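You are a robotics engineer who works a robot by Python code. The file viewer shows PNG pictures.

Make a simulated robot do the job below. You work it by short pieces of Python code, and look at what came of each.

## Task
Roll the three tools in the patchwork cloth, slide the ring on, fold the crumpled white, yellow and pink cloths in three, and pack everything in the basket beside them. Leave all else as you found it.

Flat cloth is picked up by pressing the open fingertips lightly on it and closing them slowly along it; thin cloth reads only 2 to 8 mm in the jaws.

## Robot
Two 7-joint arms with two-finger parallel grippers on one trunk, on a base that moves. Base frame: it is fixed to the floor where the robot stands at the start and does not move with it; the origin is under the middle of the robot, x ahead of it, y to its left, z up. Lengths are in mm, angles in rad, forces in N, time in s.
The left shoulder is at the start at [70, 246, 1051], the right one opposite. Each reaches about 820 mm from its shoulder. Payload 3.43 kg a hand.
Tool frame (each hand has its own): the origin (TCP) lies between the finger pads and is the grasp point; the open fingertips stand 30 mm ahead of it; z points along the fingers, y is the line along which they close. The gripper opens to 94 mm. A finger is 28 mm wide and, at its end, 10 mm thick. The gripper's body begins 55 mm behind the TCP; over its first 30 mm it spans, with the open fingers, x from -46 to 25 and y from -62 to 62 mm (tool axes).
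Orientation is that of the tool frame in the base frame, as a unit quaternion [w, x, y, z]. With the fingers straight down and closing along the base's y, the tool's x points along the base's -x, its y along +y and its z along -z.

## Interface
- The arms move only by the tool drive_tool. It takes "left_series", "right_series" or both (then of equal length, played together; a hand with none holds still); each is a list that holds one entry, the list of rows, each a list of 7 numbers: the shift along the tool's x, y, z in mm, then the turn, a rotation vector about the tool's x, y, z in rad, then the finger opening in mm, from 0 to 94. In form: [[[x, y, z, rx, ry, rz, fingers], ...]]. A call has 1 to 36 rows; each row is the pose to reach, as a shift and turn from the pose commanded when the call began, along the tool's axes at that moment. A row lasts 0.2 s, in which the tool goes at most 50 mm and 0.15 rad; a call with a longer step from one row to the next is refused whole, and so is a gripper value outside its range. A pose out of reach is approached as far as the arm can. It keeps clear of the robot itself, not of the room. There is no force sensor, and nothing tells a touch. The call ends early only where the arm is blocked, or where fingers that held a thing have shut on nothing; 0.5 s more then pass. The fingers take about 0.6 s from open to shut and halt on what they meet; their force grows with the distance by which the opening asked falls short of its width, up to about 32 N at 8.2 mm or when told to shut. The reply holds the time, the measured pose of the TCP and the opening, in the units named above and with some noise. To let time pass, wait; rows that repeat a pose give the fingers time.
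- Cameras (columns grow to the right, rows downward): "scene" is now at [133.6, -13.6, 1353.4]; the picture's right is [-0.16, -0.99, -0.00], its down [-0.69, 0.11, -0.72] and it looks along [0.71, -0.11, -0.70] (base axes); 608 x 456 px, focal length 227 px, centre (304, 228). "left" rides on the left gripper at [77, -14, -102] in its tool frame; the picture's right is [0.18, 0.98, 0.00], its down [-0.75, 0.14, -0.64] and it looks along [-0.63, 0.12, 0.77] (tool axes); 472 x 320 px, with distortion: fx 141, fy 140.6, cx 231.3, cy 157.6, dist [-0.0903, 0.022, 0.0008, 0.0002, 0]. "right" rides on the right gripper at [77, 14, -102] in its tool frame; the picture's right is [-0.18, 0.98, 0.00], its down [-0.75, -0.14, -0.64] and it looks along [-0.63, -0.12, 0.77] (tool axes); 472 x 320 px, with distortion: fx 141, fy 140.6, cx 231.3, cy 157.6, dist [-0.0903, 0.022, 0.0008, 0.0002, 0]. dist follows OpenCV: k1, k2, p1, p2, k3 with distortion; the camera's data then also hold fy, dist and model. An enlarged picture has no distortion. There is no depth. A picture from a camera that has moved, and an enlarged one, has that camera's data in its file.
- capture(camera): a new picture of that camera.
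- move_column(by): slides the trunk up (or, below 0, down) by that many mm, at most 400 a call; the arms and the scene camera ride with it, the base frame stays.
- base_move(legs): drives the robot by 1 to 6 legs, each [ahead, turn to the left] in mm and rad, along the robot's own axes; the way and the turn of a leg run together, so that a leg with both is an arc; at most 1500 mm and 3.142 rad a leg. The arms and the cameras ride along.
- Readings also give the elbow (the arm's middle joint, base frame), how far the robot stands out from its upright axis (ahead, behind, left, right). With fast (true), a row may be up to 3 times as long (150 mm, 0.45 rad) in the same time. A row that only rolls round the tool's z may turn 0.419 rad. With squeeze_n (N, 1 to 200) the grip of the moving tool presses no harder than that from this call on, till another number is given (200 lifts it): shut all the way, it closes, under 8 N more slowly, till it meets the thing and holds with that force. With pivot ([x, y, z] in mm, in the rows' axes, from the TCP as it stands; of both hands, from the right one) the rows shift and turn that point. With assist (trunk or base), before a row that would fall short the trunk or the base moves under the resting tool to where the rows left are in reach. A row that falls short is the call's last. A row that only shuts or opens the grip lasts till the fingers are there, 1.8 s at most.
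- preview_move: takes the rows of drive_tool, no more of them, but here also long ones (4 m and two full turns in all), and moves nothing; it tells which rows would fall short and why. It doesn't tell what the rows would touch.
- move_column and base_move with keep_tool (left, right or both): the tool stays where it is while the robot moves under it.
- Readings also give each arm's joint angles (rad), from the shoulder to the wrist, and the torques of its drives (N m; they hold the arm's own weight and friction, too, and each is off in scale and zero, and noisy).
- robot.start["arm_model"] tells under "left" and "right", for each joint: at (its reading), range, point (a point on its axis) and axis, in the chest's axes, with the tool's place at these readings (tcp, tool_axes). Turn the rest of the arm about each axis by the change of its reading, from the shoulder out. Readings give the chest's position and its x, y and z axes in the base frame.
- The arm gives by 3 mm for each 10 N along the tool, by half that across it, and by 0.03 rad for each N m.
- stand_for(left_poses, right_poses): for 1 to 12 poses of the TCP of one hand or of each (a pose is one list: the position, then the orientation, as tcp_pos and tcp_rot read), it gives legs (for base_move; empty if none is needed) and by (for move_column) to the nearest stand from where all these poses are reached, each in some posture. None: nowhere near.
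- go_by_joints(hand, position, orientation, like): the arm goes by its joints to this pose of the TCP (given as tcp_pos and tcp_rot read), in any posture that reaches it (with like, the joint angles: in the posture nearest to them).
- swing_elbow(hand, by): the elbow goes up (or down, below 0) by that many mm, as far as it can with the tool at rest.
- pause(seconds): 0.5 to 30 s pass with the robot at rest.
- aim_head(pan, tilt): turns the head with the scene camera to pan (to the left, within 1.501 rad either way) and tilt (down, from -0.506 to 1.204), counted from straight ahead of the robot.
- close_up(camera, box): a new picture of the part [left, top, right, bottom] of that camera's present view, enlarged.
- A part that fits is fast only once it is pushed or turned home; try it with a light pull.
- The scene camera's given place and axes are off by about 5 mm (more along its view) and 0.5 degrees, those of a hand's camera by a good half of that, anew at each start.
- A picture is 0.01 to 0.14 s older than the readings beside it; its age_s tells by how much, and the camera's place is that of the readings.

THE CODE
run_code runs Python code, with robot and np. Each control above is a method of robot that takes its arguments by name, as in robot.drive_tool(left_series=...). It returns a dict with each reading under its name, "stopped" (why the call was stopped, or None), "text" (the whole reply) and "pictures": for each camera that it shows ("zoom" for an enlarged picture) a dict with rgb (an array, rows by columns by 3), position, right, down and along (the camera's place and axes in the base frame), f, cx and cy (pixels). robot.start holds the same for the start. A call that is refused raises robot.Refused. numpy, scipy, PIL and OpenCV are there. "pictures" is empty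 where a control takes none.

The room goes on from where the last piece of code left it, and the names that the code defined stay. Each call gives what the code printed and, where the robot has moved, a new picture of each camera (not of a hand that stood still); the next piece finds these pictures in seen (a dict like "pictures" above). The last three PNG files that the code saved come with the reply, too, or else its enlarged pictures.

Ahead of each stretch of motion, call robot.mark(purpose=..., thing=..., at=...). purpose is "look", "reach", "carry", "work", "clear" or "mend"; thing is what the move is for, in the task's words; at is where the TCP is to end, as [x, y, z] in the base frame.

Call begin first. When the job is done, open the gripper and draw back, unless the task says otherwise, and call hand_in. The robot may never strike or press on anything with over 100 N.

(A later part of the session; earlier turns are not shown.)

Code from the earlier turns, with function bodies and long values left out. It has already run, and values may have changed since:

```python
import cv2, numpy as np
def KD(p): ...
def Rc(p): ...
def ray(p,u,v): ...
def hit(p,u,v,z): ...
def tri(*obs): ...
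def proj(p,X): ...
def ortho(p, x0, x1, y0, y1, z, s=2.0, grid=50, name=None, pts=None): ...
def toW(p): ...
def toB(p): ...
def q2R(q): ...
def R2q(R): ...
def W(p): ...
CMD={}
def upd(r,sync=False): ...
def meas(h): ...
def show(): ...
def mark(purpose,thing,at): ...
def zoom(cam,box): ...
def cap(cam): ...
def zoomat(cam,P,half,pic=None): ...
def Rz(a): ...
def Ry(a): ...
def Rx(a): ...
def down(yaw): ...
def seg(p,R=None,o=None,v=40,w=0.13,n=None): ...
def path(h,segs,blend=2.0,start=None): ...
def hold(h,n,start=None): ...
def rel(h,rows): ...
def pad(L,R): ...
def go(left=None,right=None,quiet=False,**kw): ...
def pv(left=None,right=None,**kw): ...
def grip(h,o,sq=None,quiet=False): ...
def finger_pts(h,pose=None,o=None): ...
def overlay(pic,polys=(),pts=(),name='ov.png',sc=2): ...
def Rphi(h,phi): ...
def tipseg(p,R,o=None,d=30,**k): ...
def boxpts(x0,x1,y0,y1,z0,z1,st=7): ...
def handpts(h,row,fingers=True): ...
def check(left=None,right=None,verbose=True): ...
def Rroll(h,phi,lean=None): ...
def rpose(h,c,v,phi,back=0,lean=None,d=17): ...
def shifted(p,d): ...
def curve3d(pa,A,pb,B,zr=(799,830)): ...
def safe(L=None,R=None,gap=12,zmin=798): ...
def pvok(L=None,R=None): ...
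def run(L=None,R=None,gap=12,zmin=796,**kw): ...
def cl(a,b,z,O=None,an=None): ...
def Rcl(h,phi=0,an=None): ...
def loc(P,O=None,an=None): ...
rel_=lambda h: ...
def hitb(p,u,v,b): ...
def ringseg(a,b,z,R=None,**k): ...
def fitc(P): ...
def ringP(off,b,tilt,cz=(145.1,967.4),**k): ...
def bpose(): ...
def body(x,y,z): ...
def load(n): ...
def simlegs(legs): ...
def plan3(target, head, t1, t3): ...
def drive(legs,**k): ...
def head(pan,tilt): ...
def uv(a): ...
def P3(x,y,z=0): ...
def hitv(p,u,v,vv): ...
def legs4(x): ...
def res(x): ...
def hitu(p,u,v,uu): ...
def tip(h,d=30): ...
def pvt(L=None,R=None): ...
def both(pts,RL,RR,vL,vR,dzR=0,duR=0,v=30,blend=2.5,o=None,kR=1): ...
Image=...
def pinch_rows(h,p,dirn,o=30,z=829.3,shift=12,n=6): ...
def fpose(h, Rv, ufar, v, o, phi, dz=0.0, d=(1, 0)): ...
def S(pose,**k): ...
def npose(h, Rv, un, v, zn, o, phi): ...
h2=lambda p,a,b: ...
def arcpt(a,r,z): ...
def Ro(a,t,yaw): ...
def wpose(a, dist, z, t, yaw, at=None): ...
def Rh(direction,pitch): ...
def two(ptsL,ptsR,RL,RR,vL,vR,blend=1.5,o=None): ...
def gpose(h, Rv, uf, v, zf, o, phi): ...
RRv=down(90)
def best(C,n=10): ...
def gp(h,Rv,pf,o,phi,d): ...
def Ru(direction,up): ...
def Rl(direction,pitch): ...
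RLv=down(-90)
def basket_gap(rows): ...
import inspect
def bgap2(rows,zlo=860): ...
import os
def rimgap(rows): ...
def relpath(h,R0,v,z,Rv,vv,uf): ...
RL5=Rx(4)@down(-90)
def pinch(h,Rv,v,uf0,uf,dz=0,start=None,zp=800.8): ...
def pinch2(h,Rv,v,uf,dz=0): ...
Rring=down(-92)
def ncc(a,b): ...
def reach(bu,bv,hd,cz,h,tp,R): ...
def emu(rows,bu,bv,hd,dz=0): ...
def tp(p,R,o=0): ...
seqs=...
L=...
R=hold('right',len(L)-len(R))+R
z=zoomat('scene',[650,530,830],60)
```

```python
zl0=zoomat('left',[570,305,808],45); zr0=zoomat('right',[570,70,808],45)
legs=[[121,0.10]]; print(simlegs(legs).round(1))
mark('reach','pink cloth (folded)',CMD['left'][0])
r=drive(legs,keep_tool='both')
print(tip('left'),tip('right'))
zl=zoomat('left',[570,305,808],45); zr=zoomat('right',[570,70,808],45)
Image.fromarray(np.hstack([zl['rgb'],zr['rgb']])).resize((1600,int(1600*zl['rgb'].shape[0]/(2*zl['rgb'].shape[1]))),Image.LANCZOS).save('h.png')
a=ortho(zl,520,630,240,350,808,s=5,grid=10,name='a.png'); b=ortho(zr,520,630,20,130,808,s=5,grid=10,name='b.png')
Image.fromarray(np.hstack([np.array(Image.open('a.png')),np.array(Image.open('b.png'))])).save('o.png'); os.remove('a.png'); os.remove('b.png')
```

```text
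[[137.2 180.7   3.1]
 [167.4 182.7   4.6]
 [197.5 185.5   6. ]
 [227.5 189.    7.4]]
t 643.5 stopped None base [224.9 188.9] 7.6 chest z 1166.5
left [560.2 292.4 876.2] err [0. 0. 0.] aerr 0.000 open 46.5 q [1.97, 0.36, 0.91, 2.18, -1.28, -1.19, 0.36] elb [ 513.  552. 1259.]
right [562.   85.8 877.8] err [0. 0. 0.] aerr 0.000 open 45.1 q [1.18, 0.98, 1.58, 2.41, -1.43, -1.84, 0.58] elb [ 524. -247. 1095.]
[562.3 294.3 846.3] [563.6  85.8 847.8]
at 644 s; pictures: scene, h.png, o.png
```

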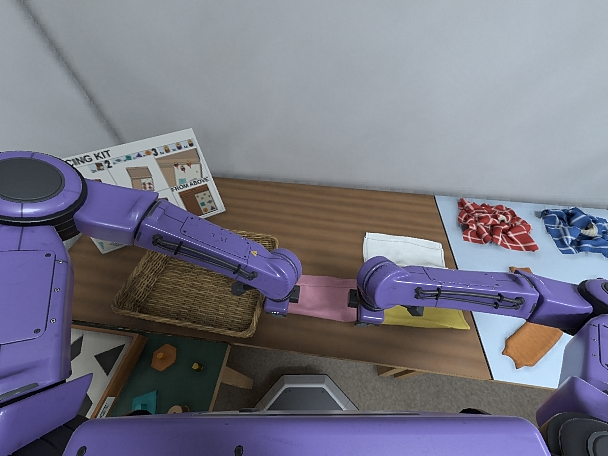

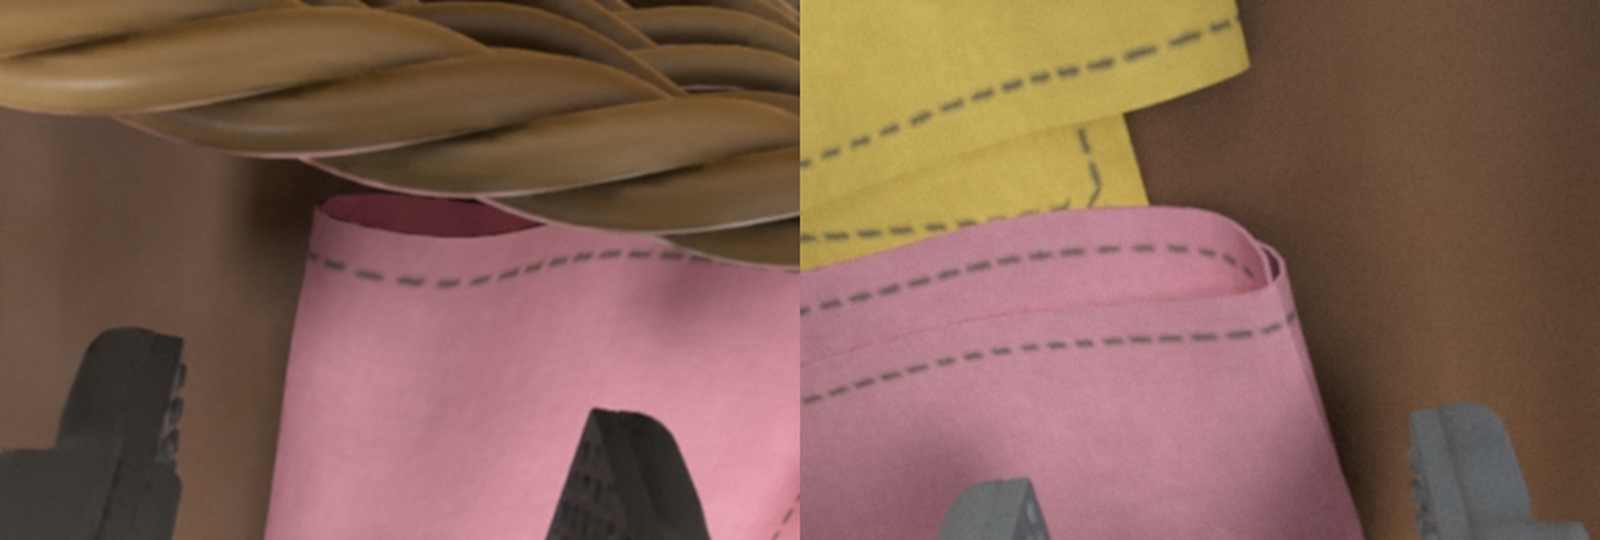

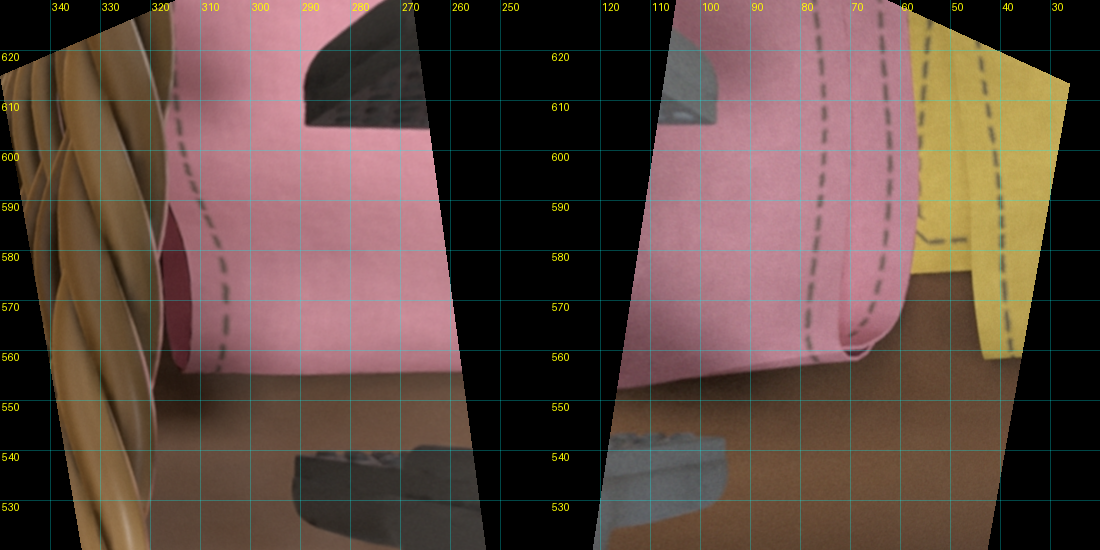

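```python
RL3=Rx(2)@down(-90)
L=path('left',[S(gpose('left',RL3,586,296,818,46,3),n=2.5),S(gpose('left',RL3,586,296,805.5,46,3),n=3)],blend=1.0)
R=path('right',[S(gpose('right',RRv,587,85,818,46,3),n=2.5),S(gpose('right',RRv,587,85,804.3,46,3),n=3)],blend=1.0)
L,R=pad(L,R); print(rimgap(L))
mark('reach','pink cloth (folded)',L[-1][0])
r=run(L,R,squeeze_n=25)
zl=zoom('left',[150,70,330,200]); zr=zoom('right',[140,70,320,200])
Image.fromarray(np.hstack([zl['rgb'],zr['rgb']])).resize((1600,int(1600*zl['rgb'].shape[0]/(2*zl['rgb'].shape[1]))),Image.LANCZOS).save('h.png')
```

```text
[26. 25. 25. 21. 19. 18. 17.]
rows 7 min gap 84 @0 lowest L 802 R 801
NOTE ["left joints allow a turn about the tool's z of: [3.316, -3.142]", "right joints allow a turn about the tool's z of: [2.443, -3.491]"]
t 645.3 stopped None base [224.9 188.9] 7.5 chest z 1165.0
left [561.6 294.8 834.2] err [ 0.1 -0.1 -0. ] aerr 0.004 open 46.5 q [1.87, 0.35, 0.86, 2.13, -1.4, -1.12, 0.35] elb [ 523.  552. 1229.]
right [562.5  85.  832.3] err [ 0.  -0.  -0.1] aerr 0.004 open 45.1 q [1.1, 0.96, 1.51, 2.34, -1.6, -1.74, 0.52] elb [ 520. -244. 1077.]
at 645 s; pictures: scene, right, left, h.png
```

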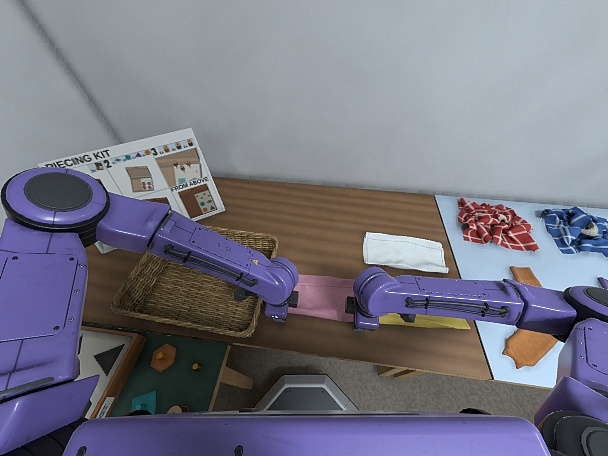

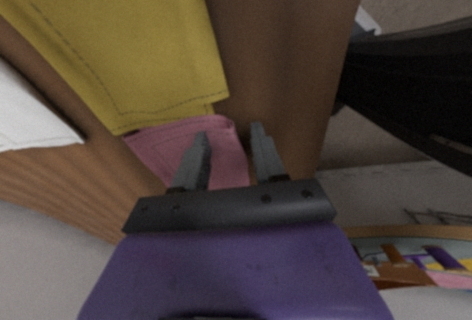

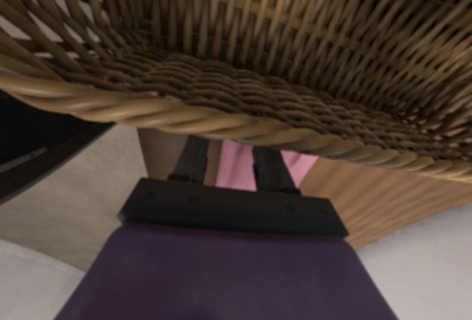

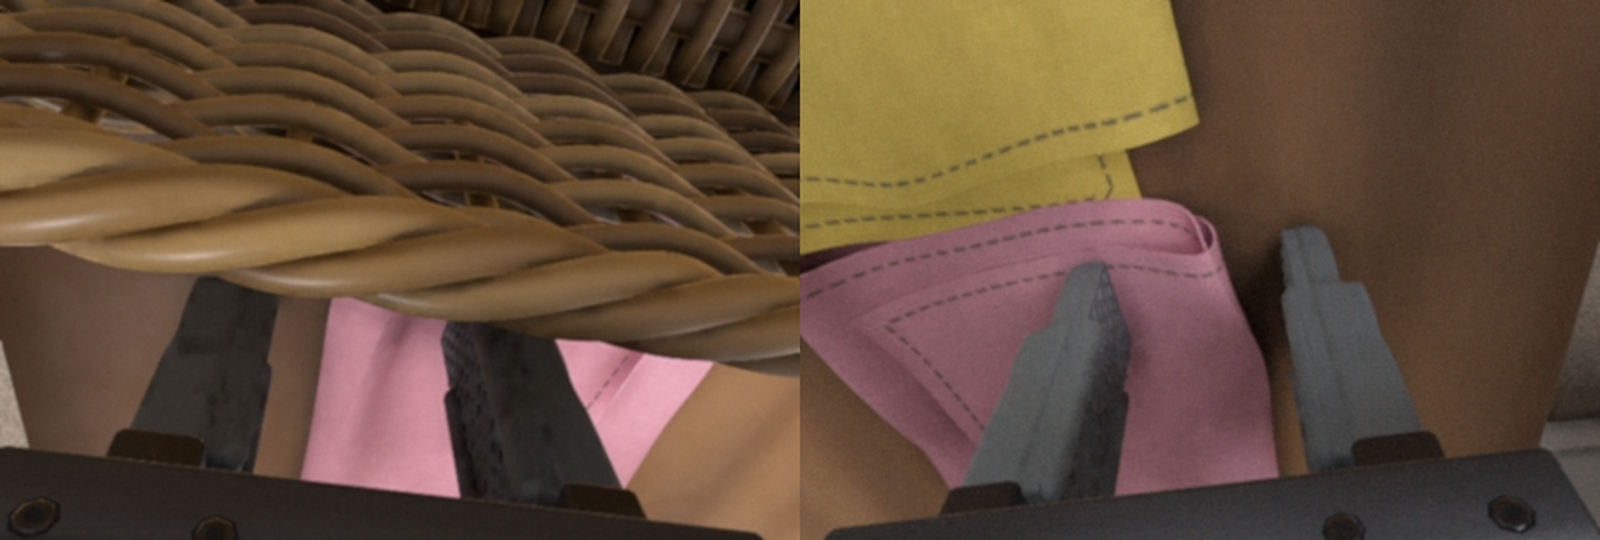

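```python
def strippinch(h,Rv,uf,v,zf=804.3,o0=46):
    rows=[]
    for o_ in list(np.arange(o0-4,5,-4.))+[3,0,0,0]:
        ph=min(np.degrees(np.arcsin(3.2/(o_+10))),10)
        rows.append(gpose(h,Rv,uf,v,zf+(0.6 if o_<10 else 0),max(o_,6),ph)[:2]+(float(o_),))
    return rows
L=strippinch('left',RL3,586,296,804.6); R=strippinch('right',RRv,587,85)
print(len(L),rimgap(L))
mark('reach','pink cloth (folded)',L[-1][0])
r=run(L,R,squeeze_n=28)
zl=zoom('left',[150,70,330,200]); zr=zoom('right',[140,70,320,200])
Image.fromarray(np.hstack([zl['rgb'],zr['rgb']])).resize((1600,int(1600*zl['rgb'].shape[0]/(2*zl['rgb'].shape[1]))),Image.LANCZOS).save('h.png')
z=zoomat('scene',[600,200,805],65)
_=ortho(z,460,760,20,380,803,s=2.5,grid=20,name='o.png')
```

```text
14 [17. 17. 17. 17. 17. 17. 18. 18. 18. 18. 18. 18. 18. 18.]
rows 14 min gap 91 @9 lowest L 801 R 800
NOTE ["left joints allow a turn about the tool's z of: [3.491, -2.443]", "right joints allow a turn about the tool's z of: [2.443, -3.491]"]
t 649.0 stopped None base [224.9 188.9] 7.5 chest z 1166.1
left [578.1 294.9 835.8] err [ 0.3 -0.   1.6] aerr 0.004 open 7.0 q [1.89, 0.33, 0.84, 2.14, -1.56, -1.1, 0.46] elb [ 524.  547. 1235.]
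right [579.   84.4 833.2] err [ 0.2 -0.6 -0. ] aerr 0.005 open 11.1 q [1.08, 0.96, 1.52, 2.35, -1.73, -1.74, 0.55] elb [ 518. -246. 1075.]
at 649 s; pictures: scene, right, left, h.png, o.png
```

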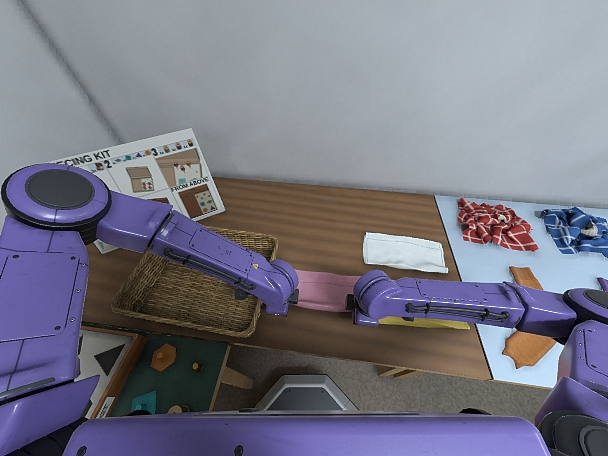

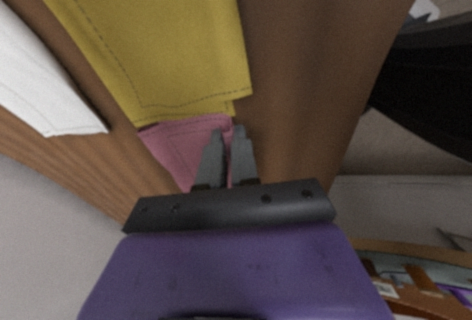

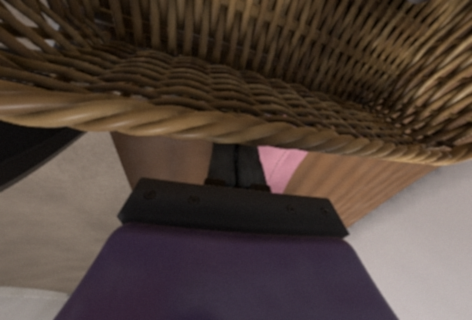

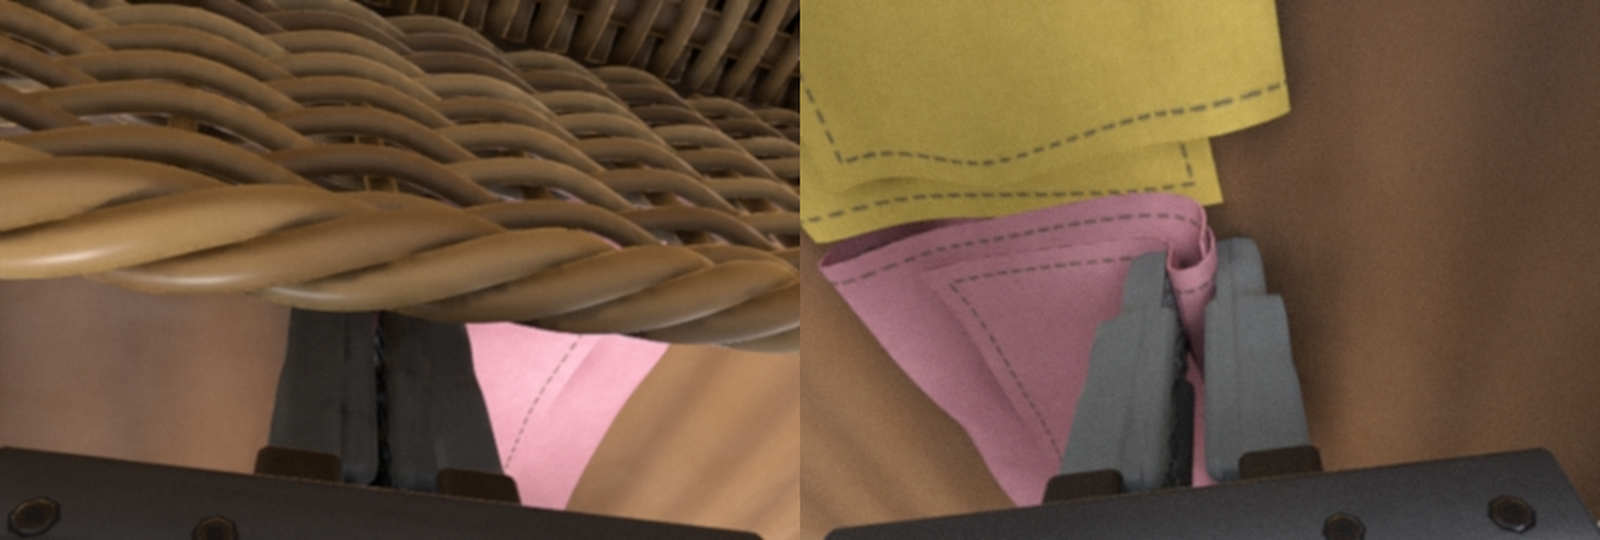

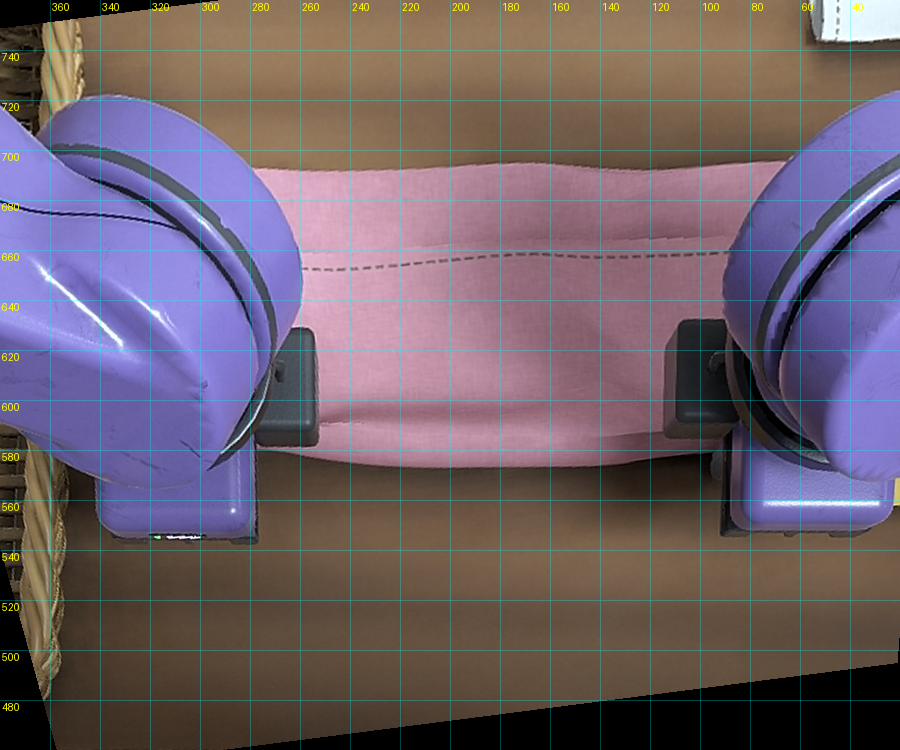

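```python
L=path('left',[tipseg([586,296,816],Ry(-9)@RL3,0,n=2),tipseg([600,296,880],Ry(-3)@RL3,0,v=20),tipseg([612,296,940],RLv,0,v=20)],blend=1.5)
R=path('right',[tipseg([587,85,815],Ry(-9)@RRv,0,n=2),tipseg([600,85,880],Ry(-3)@RRv,0,v=20),tipseg([612,85,940],RRv,0,v=20)],blend=1.5)
L,R=pad(L,R); print(rimgap(L))
mark('carry','pink cloth (folded)',[520,630,855])
r=run(L,R,squeeze_n=28)
zl=zoom('left',[150,50,330,200]); zr=zoom('right',[140,50,320,200])
Image.fromarray(np.hstack([zl['rgb'],zr['rgb']])).resize((1600,int(1600*zl['rgb'].shape[0]/(2*zl['rgb'].shape[1]))),Image.LANCZOS).save('h.png')
z=zoomat('scene',[610,195,880],70); Image.fromarray(z['rgb']).resize((1216,912),Image.LANCZOS).save('a.png')
```

```text
[19. 20. 23. 24. 24. 25. 26. 36. 50. 56.]
rows 10 min gap 91 @0 lowest L 804 R 804
NOTE ["left joints allow a turn about the tool's z of: [3.84, -4.014]", "right joints allow a turn about the tool's z of: [2.618, -4.014]"]
t 651.6 stopped None base [224.9 188.9] 7.5 chest z 1166.7
left [611.8 295.6 970. ] err [-0.2 -0.4 -0. ] aerr 0.003 open 6.8 q [2.09, 0.47, 1.05, 2.04, -0.86, -1.36, 0.06] elb [ 486.  579. 1289.]
right [612.5  84.7 969.5] err [ 0.5 -0.3 -0.5] aerr 0.005 open 11.1 q [1.42, 0.96, 1.7, 2.28, -0.97, -2.0, 0.54] elb [ 540. -242. 1141.]
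at 653 s; pictures: scene, right, left, h.png, a.png
```

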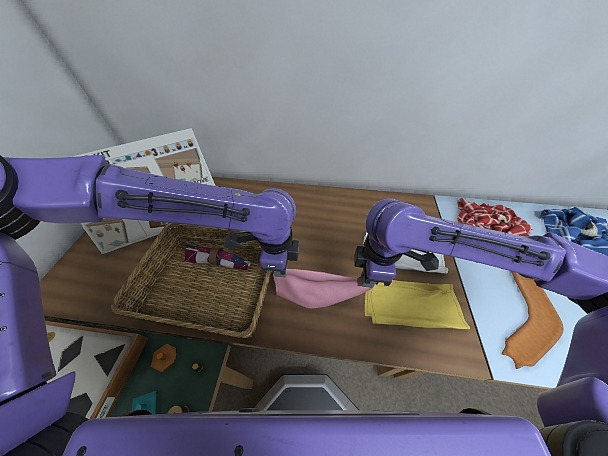

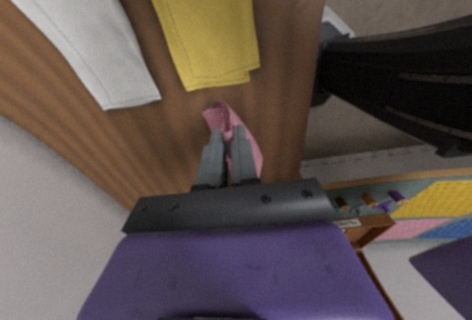

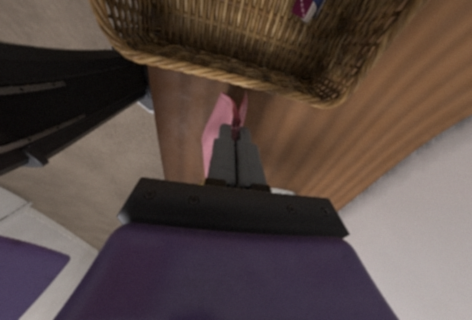

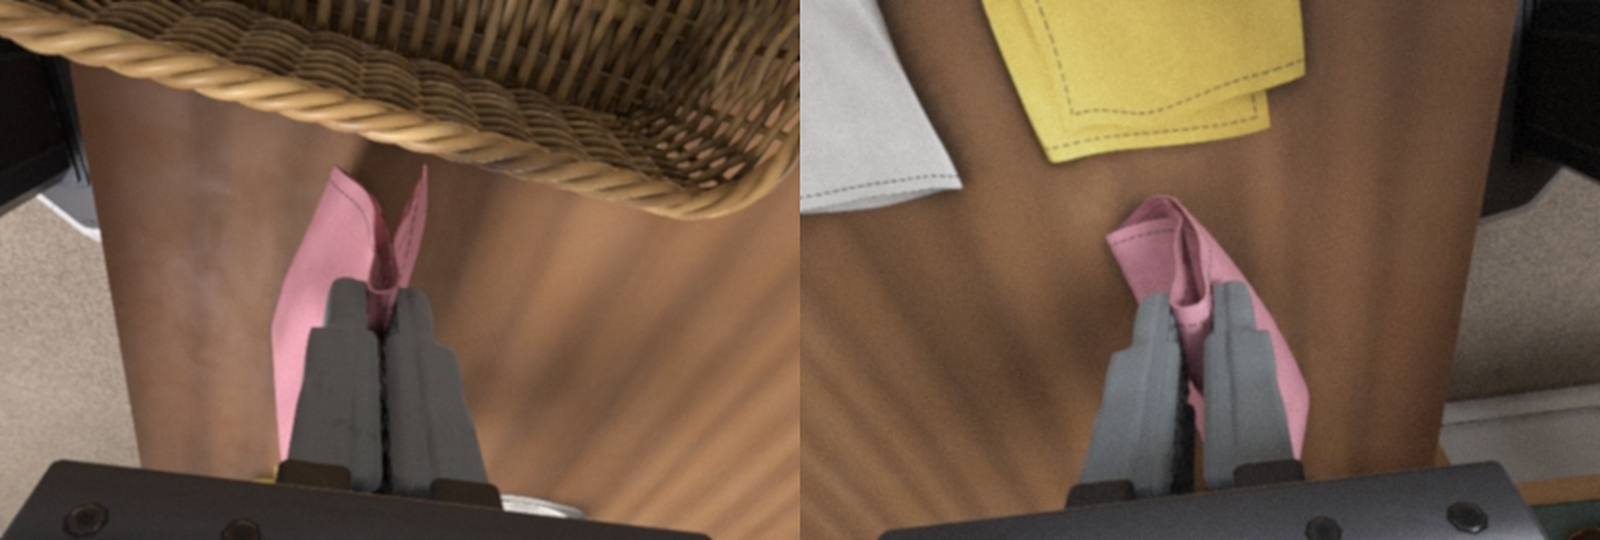

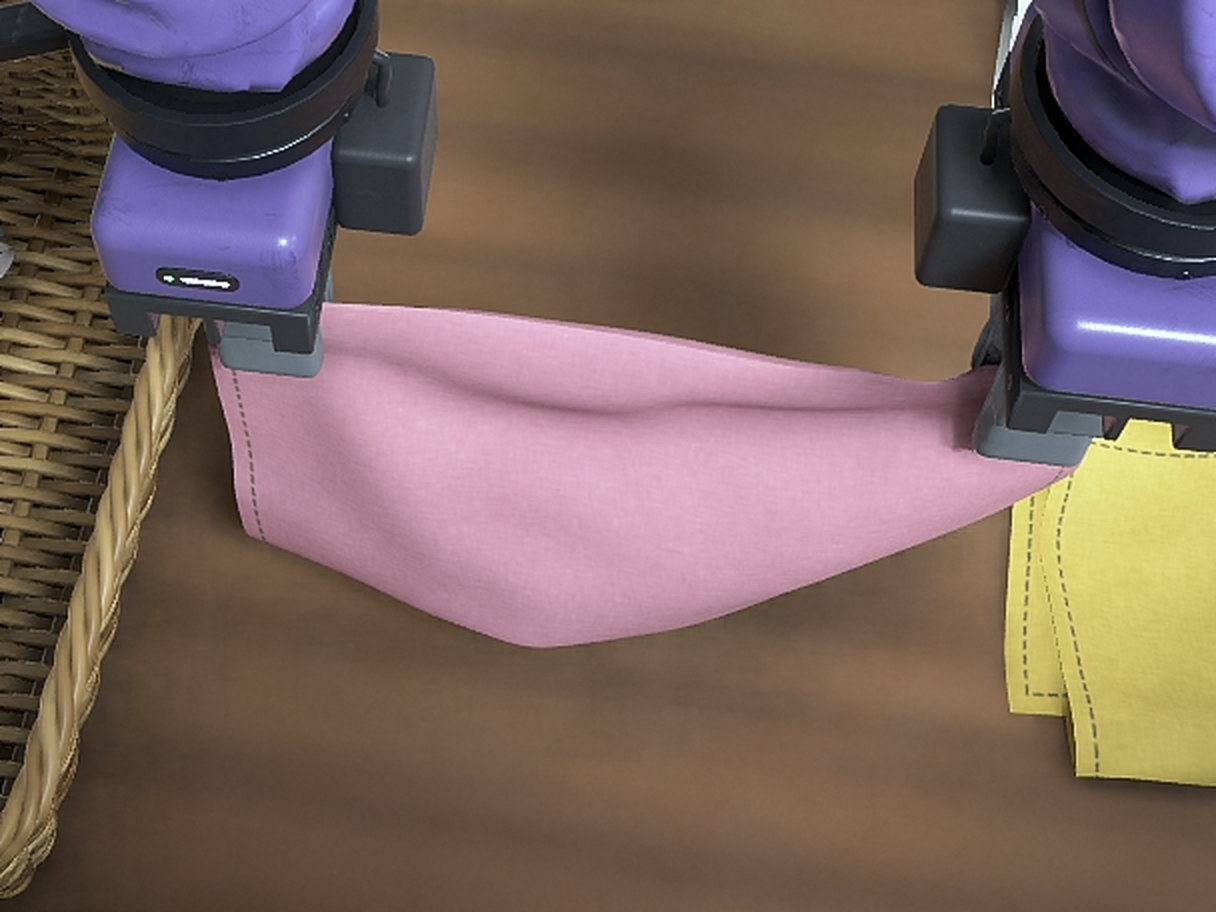

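```python
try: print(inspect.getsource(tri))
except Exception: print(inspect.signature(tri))
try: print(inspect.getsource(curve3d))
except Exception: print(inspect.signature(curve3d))
print(zl['rgb'].shape,zr['rgb'].shape,z['rgb'].shape)
kl=zl['rgb'].shape[1]/800.
print(tri([(z,(248/2,533/2)),(zl,(333*kl,167*kl))]) if True else None)
```

```text
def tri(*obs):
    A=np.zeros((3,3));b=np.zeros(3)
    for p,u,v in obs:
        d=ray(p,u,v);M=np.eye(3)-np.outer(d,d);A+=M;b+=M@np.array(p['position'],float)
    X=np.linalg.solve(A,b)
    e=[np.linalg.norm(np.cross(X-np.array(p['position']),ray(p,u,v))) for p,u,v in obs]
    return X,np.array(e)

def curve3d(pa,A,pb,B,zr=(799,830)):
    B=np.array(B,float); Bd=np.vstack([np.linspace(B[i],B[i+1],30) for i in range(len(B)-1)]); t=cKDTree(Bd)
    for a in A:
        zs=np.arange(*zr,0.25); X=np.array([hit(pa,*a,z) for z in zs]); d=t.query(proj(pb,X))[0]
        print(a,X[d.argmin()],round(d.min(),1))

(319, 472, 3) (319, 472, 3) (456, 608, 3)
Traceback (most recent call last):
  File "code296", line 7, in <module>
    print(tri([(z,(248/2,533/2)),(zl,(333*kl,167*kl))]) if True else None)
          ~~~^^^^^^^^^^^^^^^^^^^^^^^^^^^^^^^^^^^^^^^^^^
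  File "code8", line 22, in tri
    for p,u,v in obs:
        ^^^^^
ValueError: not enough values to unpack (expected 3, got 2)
at 653 s; pictures: none, as the robot has not moved
```

```python
print(tri((z,248/2,533/2),(zl,333*kl,167*kl)))
print(tri((z,540/2,648/2),(zl,272*kl,330*kl)))
print(tri((z,540/2,648/2),(zr,(1308-800)*kl,395*kl)))
for a_ in [(248,533),(400,598),(540,648),(700,622),(850,565),(1015,505),(450,308),(700,342),(930,380)]:
    print(a_,[hit(z,a_[0]/2,a_[1]/2,zz).round().tolist() for zz in (825,835,950)])
```

```text
(array([591.8, 310.2, 828.4]), array([0.8, 0.8]))
(array([567.8, 210.5, 825.8]), array([1.1, 1.1]))
(array([566.5, 212.6, 836.2]), array([3.5, 3.5]))
(248, 533) [[592.0, 311.0, 825.0], [589.0, 310.0, 835.0], [545.0, 290.0, 950.0]]
(400, 598) [[577.0, 258.0, 825.0], [574.0, 257.0, 835.0], [533.0, 247.0, 950.0]]
(540, 648) [[567.0, 211.0, 825.0], [564.0, 211.0, 835.0], [524.0, 210.0, 950.0]]
(700, 622) [[582.0, 161.0, 825.0], [578.0, 162.0, 835.0], [536.0, 169.0, 950.0]]
(850, 565) [[607.0, 113.0, 825.0], [603.0, 115.0, 835.0], [556.0, 131.0, 950.0]]
(1015, 505) [[635.0, 59.0, 825.0], [630.0, 61.0, 835.0], [579.0, 87.0, 950.0]]
(450, 308) [[683.0, 256.0, 825.0], [678.0, 255.0, 835.0], [618.0, 246.0, 950.0]]
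(700, 342) [[681.0, 167.0, 825.0], [676.0, 167.0, 835.0], [616.0, 174.0, 950.0]]
(930, 380) [[677.0, 86.0, 825.0], [672.0, 88.0, 835.0], [613.0, 109.0, 950.0]]
at 653 s; pictures: none, as the robot has not moved
```

```python
RLo=Rx(5)@down(-92); RRo=Rx(-4)@down(88)
def carry2(cs,half,RL_,RR_,sk=3.5,blend=2.5,o=0):
    # cs: (u,v,z,phi,speed) of the midpoint between the two tips
    prev=(tip('left')+tip('right'))/2; SL=[];SR=[]
    for c in cs:
        n=max(np.linalg.norm(np.array(c[:3])-prev)/c[4],1); prev=np.array(c[:3],float)
        oo=c[5] if len(c)>5 else o
        SL.append(tipseg([c[0]+sk,c[1]+half,c[2]],Ry(-c[3])@RL_,oo,n=n,v=48,w=0.145)); SR.append(tipseg([c[0]-sk,c[1]-half,c[2]],Ry(-c[3])@RR_,oo,n=n,v=48,w=0.145))
    return pad(path('left',SL,blend),path('right',SR,blend))
L,R=carry2([(615,192,1005,0,25),(618,235,1028,0,28),(628,490,1028,0,34),(632,528,1003,0,22),(632,528,948,0,18)],107,RLo,RRo)
print(len(L)); print([( (l_[0]+30*l_[1][:,2]).round()[1:].tolist()) for l_ in L]); print(pvt(L,R))
```

```text
20
[[296.0, 945.0], [297.0, 959.0], [298.0, 982.0], [307.0, 1002.0], [325.0, 1018.0], [353.0, 1026.0], [383.0, 1028.0], [417.0, 1028.0], [449.0, 1028.0], [483.0, 1028.0], [517.0, 1028.0], [549.0, 1028.0], [581.0, 1026.0], [605.0, 1020.0], [623.0, 1009.0], [633.0, 995.0], [635.0, 979.0], [635.0, 962.0], [635.0, 952.0], [635.0, 948.0]]
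every row is in reach
at 653 s; pictures: scene
```

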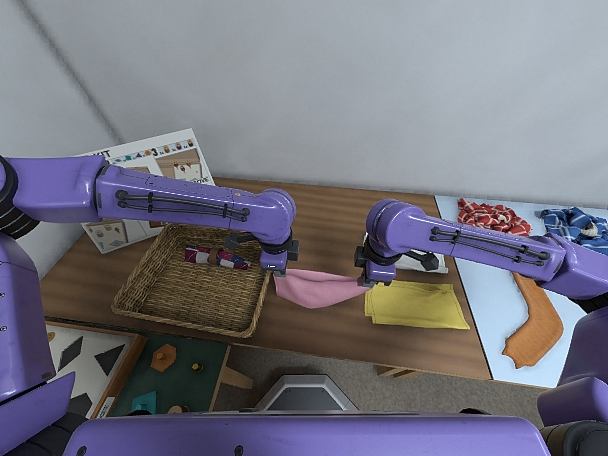

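```python
mark('carry','pink cloth (folded)',L[-1][0])
r=run(L,R,squeeze_n=28)
def look3(P,half=75):
    global zl,zr,z
    zl=zoom('left',[150,50,330,200]); zr=zoom('right',[140,50,320,200])
    Image.fromarray(np.hstack([zl['rgb'],zr['rgb']])).resize((1600,int(1600*zl['rgb'].shape[0]/(2*zl['rgb'].shape[1]))),Image.LANCZOS).save('h.png')
    z=zoomat('scene',P,half); Image.fromarray(z['rgb']).resize((1216,912),Image.LANCZOS).save('a.png')
look3([610,528,870])
```

```text
rows 20 min gap 66 @9 lowest L 945 R 945
NOTE ["left joints allow a turn about the tool's z of: [2.443, -5.236]", "right joints allow a turn about the tool's z of: [2.443, -2.793]"]
t 657.4 stopped None base [224.9 188.9] 7.5 chest z 1166.1
left [635.5 632.7 977.9] err [-0.   0.3  0. ] aerr 0.001 open 6.8 q [2.22, 1.29, 0.85, 1.9, -0.98, -1.76, -0.64] elb [ 320.  722. 1212.]
right [629.7 422.9 977.7] err [ 1.2 -0.2 -0.2] aerr 0.002 open 11.1 q [1.57, -0.32, 1.58, 1.03, -0.91, -2.02, 0.62] elb [ 572.  105. 1166.]
at 657 s; pictures: scene, right, left, h.png, a.png
```

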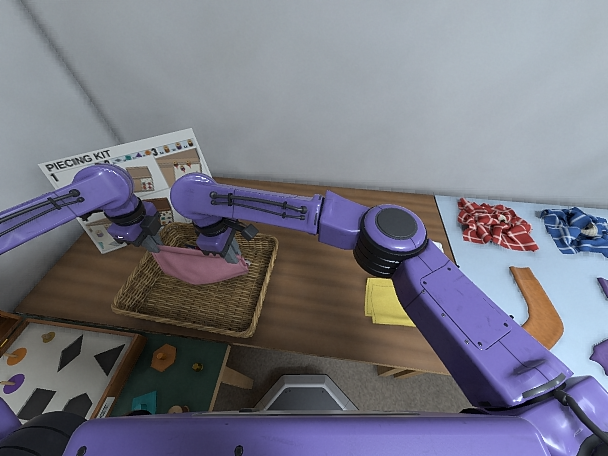

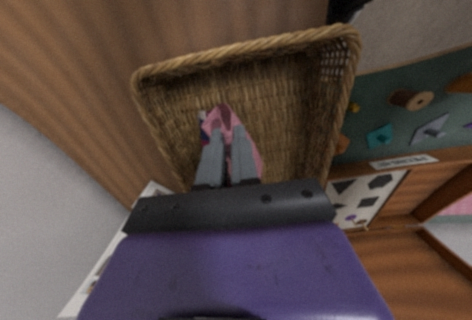

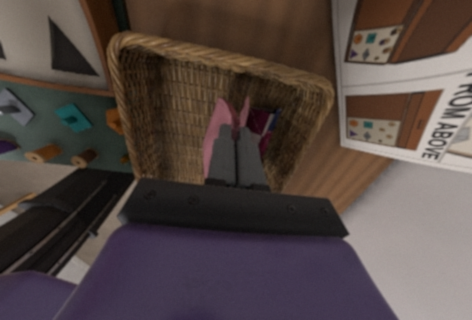

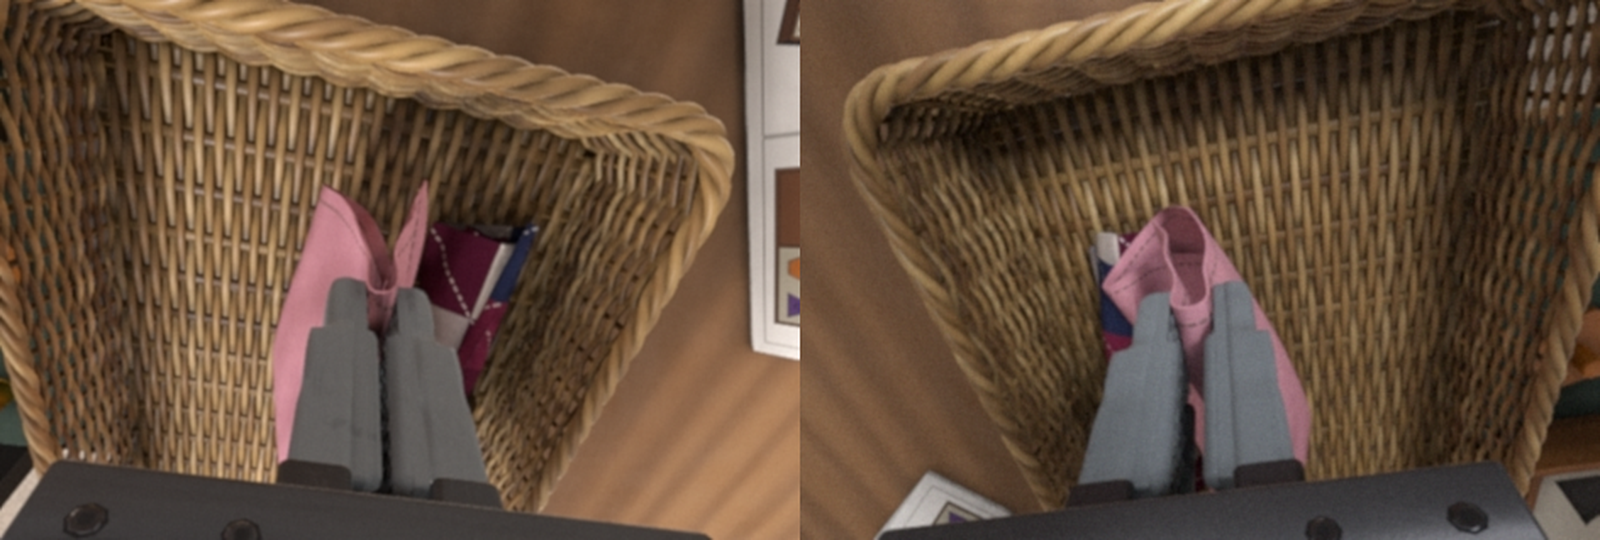

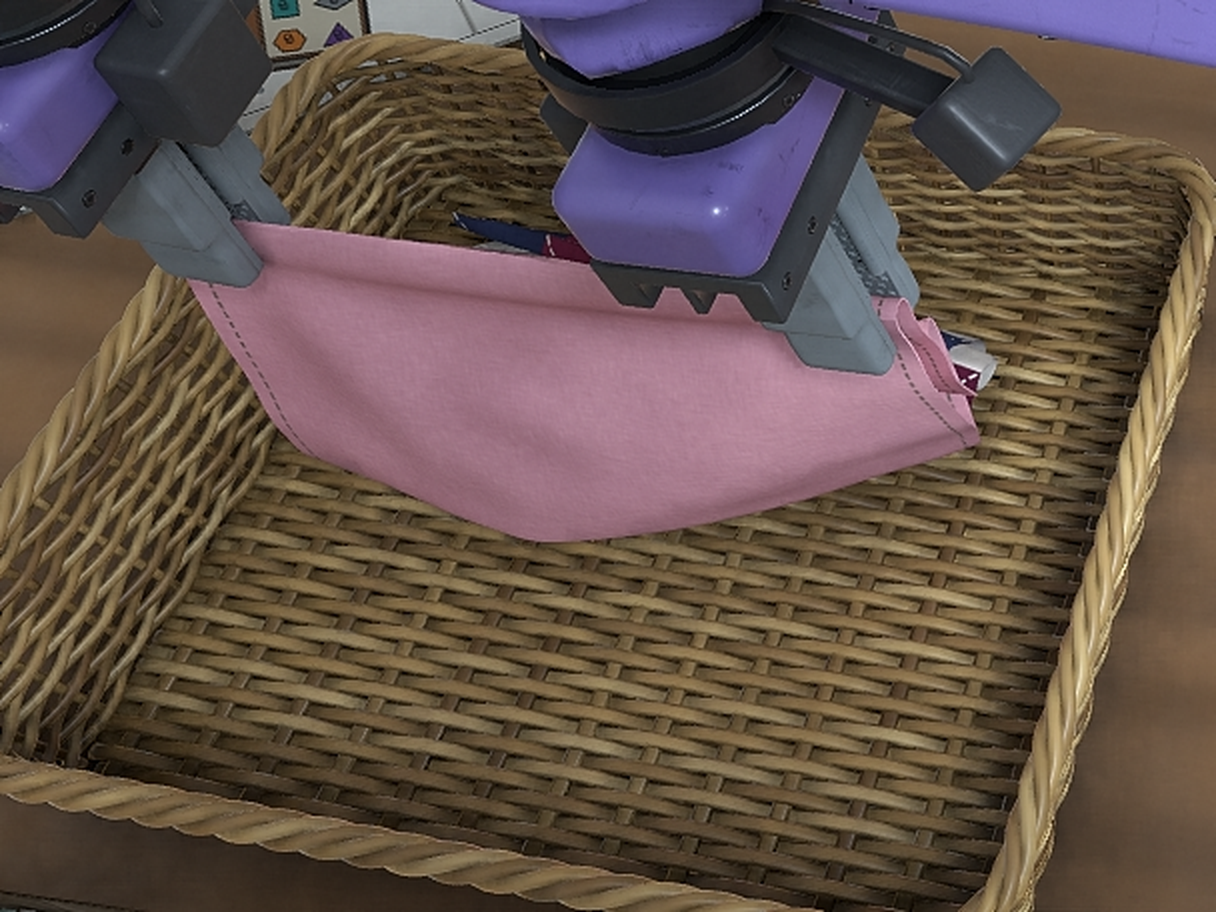

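```python
pl4=cap('left'); pr4=cap('right')
a=zoomat('left',[500,630,850],70); b=zoomat('right',[500,430,850],70)
ims=[]
for p_,zz,v0,v1 in ((a,810,540,740),(a,885,540,740),(b,810,320,520),(b,885,320,520)):
    ortho(p_,440,600,v0,v1,zz,s=3.5,grid=20,name='t.png'); ims.append(np.array(Image.open('t.png')))
os.remove('t.png')
Image.fromarray(np.vstack([np.hstack([ims[0],ims[2]]),np.hstack([ims[1],ims[3]])])).save('o.png')
print(tri((z,548/2,542/2),(zl,272*kl,330*kl)), tri((z,978/2,440/2),(zr,(1175-800)*kl,208*kl)))
```

```text
(array([591. , 559.2, 826.4]), array([2., 2.])) (array([645.1, 410.6, 842.4]), array([1.8, 1.8]))
at 657 s; pictures: o.png
```

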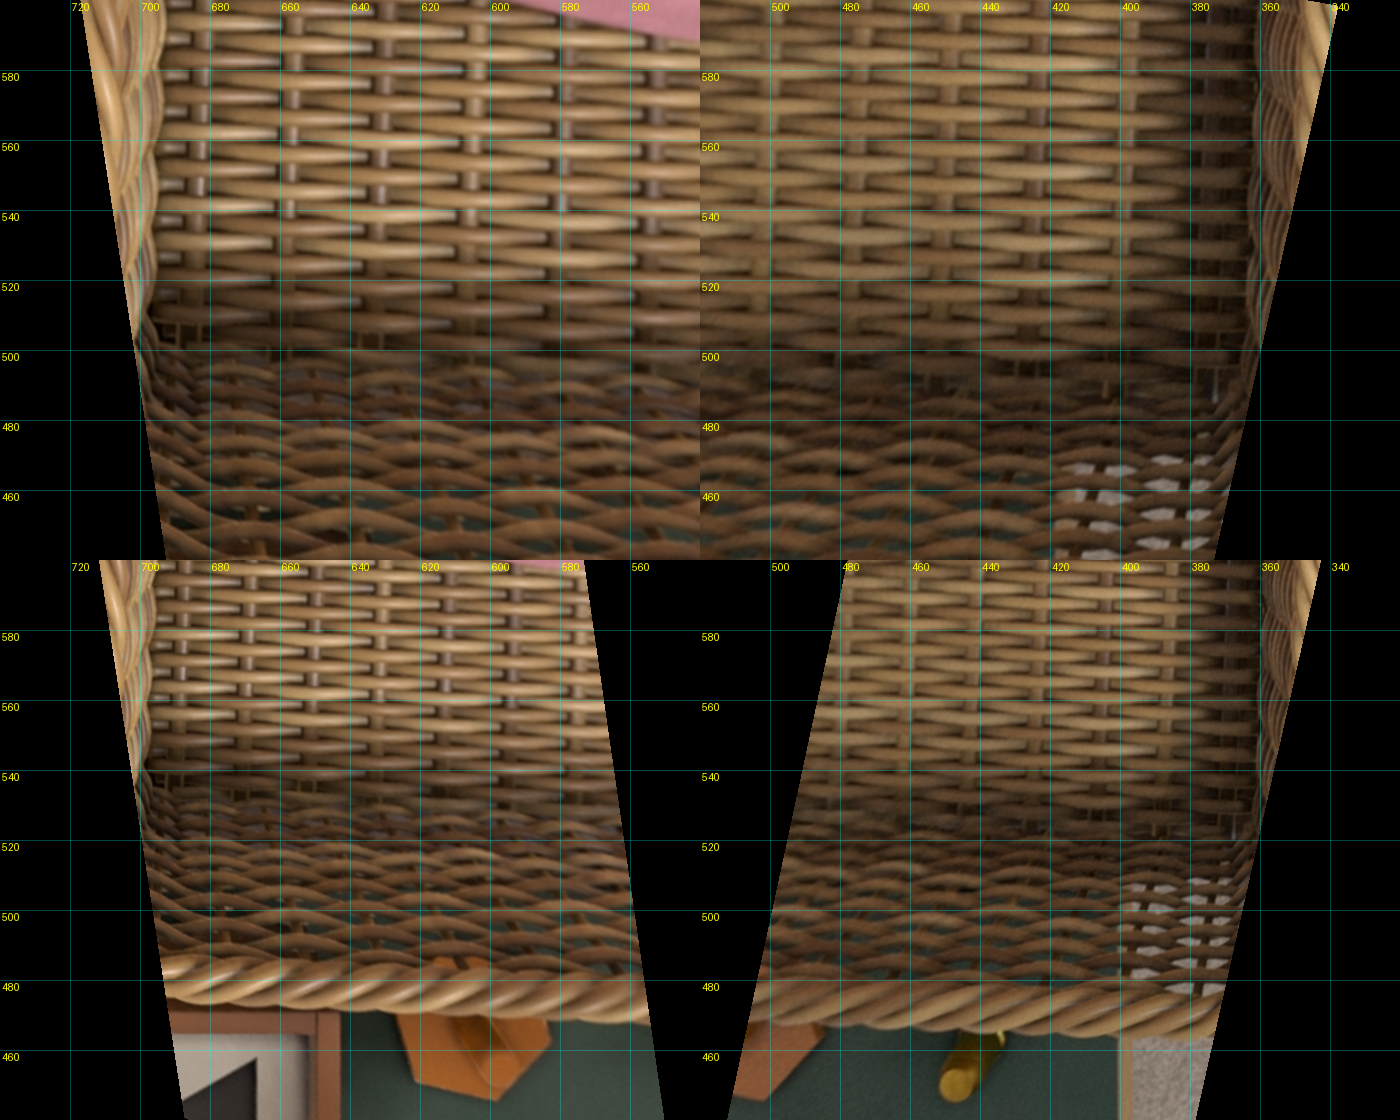

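```python
def wallgap(h,rows):
    g=[]
    for r_ in rows:
        H=handpts(h,r_); ui=495+(H[:,1]-528)*0.042-(np.minimum(H[:,2],885)-810)*0.19
        dn=np.hypot(np.maximum(0,H[:,0]-ui),np.maximum(0,H[:,2]-891))
        vl=697+(np.minimum(H[:,2],885)-810)*0.12; vr=362-(np.minimum(H[:,2],885)-810)*0.15
        dl=np.hypot(np.maximum(0,vl-H[:,1]),np.maximum(0,H[:,2]-891)); dr=np.hypot(np.maximum(0,H[:,1]-vr),np.maximum(0,H[:,2]-891))
        uf_=744+(H[:,1]-528)*0.033+(np.minimum(H[:,2],885)-810)*0.12
        df=np.hypot(np.maximum(0,uf_-H[:,0]),np.maximum(0,H[:,2]-891))
        g.append(min(dn.min(),dl.min(),dr.min(),df.min()))
    return np.round(g)
RLe=Rx(1)@down(-92); RRe=Rx(-1)@down(88)
L,R=carry2([(660,529,958,0,16),(690,529,950,0,14),(686,529,931,2,12),(648,529,920,6,16),(595,529,875,9,18),(540,529,826,6,16)],107,RLe,RRe,sk=4,blend=1.3)
print(len(L),wallgap('left',L),wallgap('right',R)); print(pvt(L,R))
assert min(wallgap('left',L).min(),wallgap('right',R).min())>=7
mark('carry','pink cloth (folded)',L[-1][0])
r=run(L,R,squeeze_n=28)
look3([600,528,830],65)
```

```text
19 [82. 85. 86. 84. 80. 73. 68. 65. 63. 59. 57. 56. 54. 54. 49. 37. 25. 16. 13.] [82. 86. 87. 85. 81. 74. 70. 67. 65. 61. 58. 57. 56. 55. 50. 37. 25. 16. 13.]
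every row is in reach
rows 19 min gap 71 @0 lowest L 825 R 825
NOTE ["left joints allow a turn about the tool's z of: [2.094, -3.665]", "right joints allow a turn about the tool's z of: [2.269, -3.84]"]
t 661.8 stopped None base [224.9 188.9] 7.5 chest z 1166.8
left [540.4 635.6 855.7] err [-0.4  0.2 -0.1] aerr 0.002 open 6.8 q [2.03, 1.73, 0.75, 2.18, -1.48, -1.46, -0.79] elb [ 211.  725. 1135.]
right [533.9 422.7 855.2] err [ 1.   0.2 -0.6] aerr 0.003 open 11.1 q [1.38, -0.31, 1.36, 1.35, -1.29, -1.71, 0.83] elb [ 568.  101. 1111.]
at 662 s; pictures: scene, right, left, h.png, a.png
```

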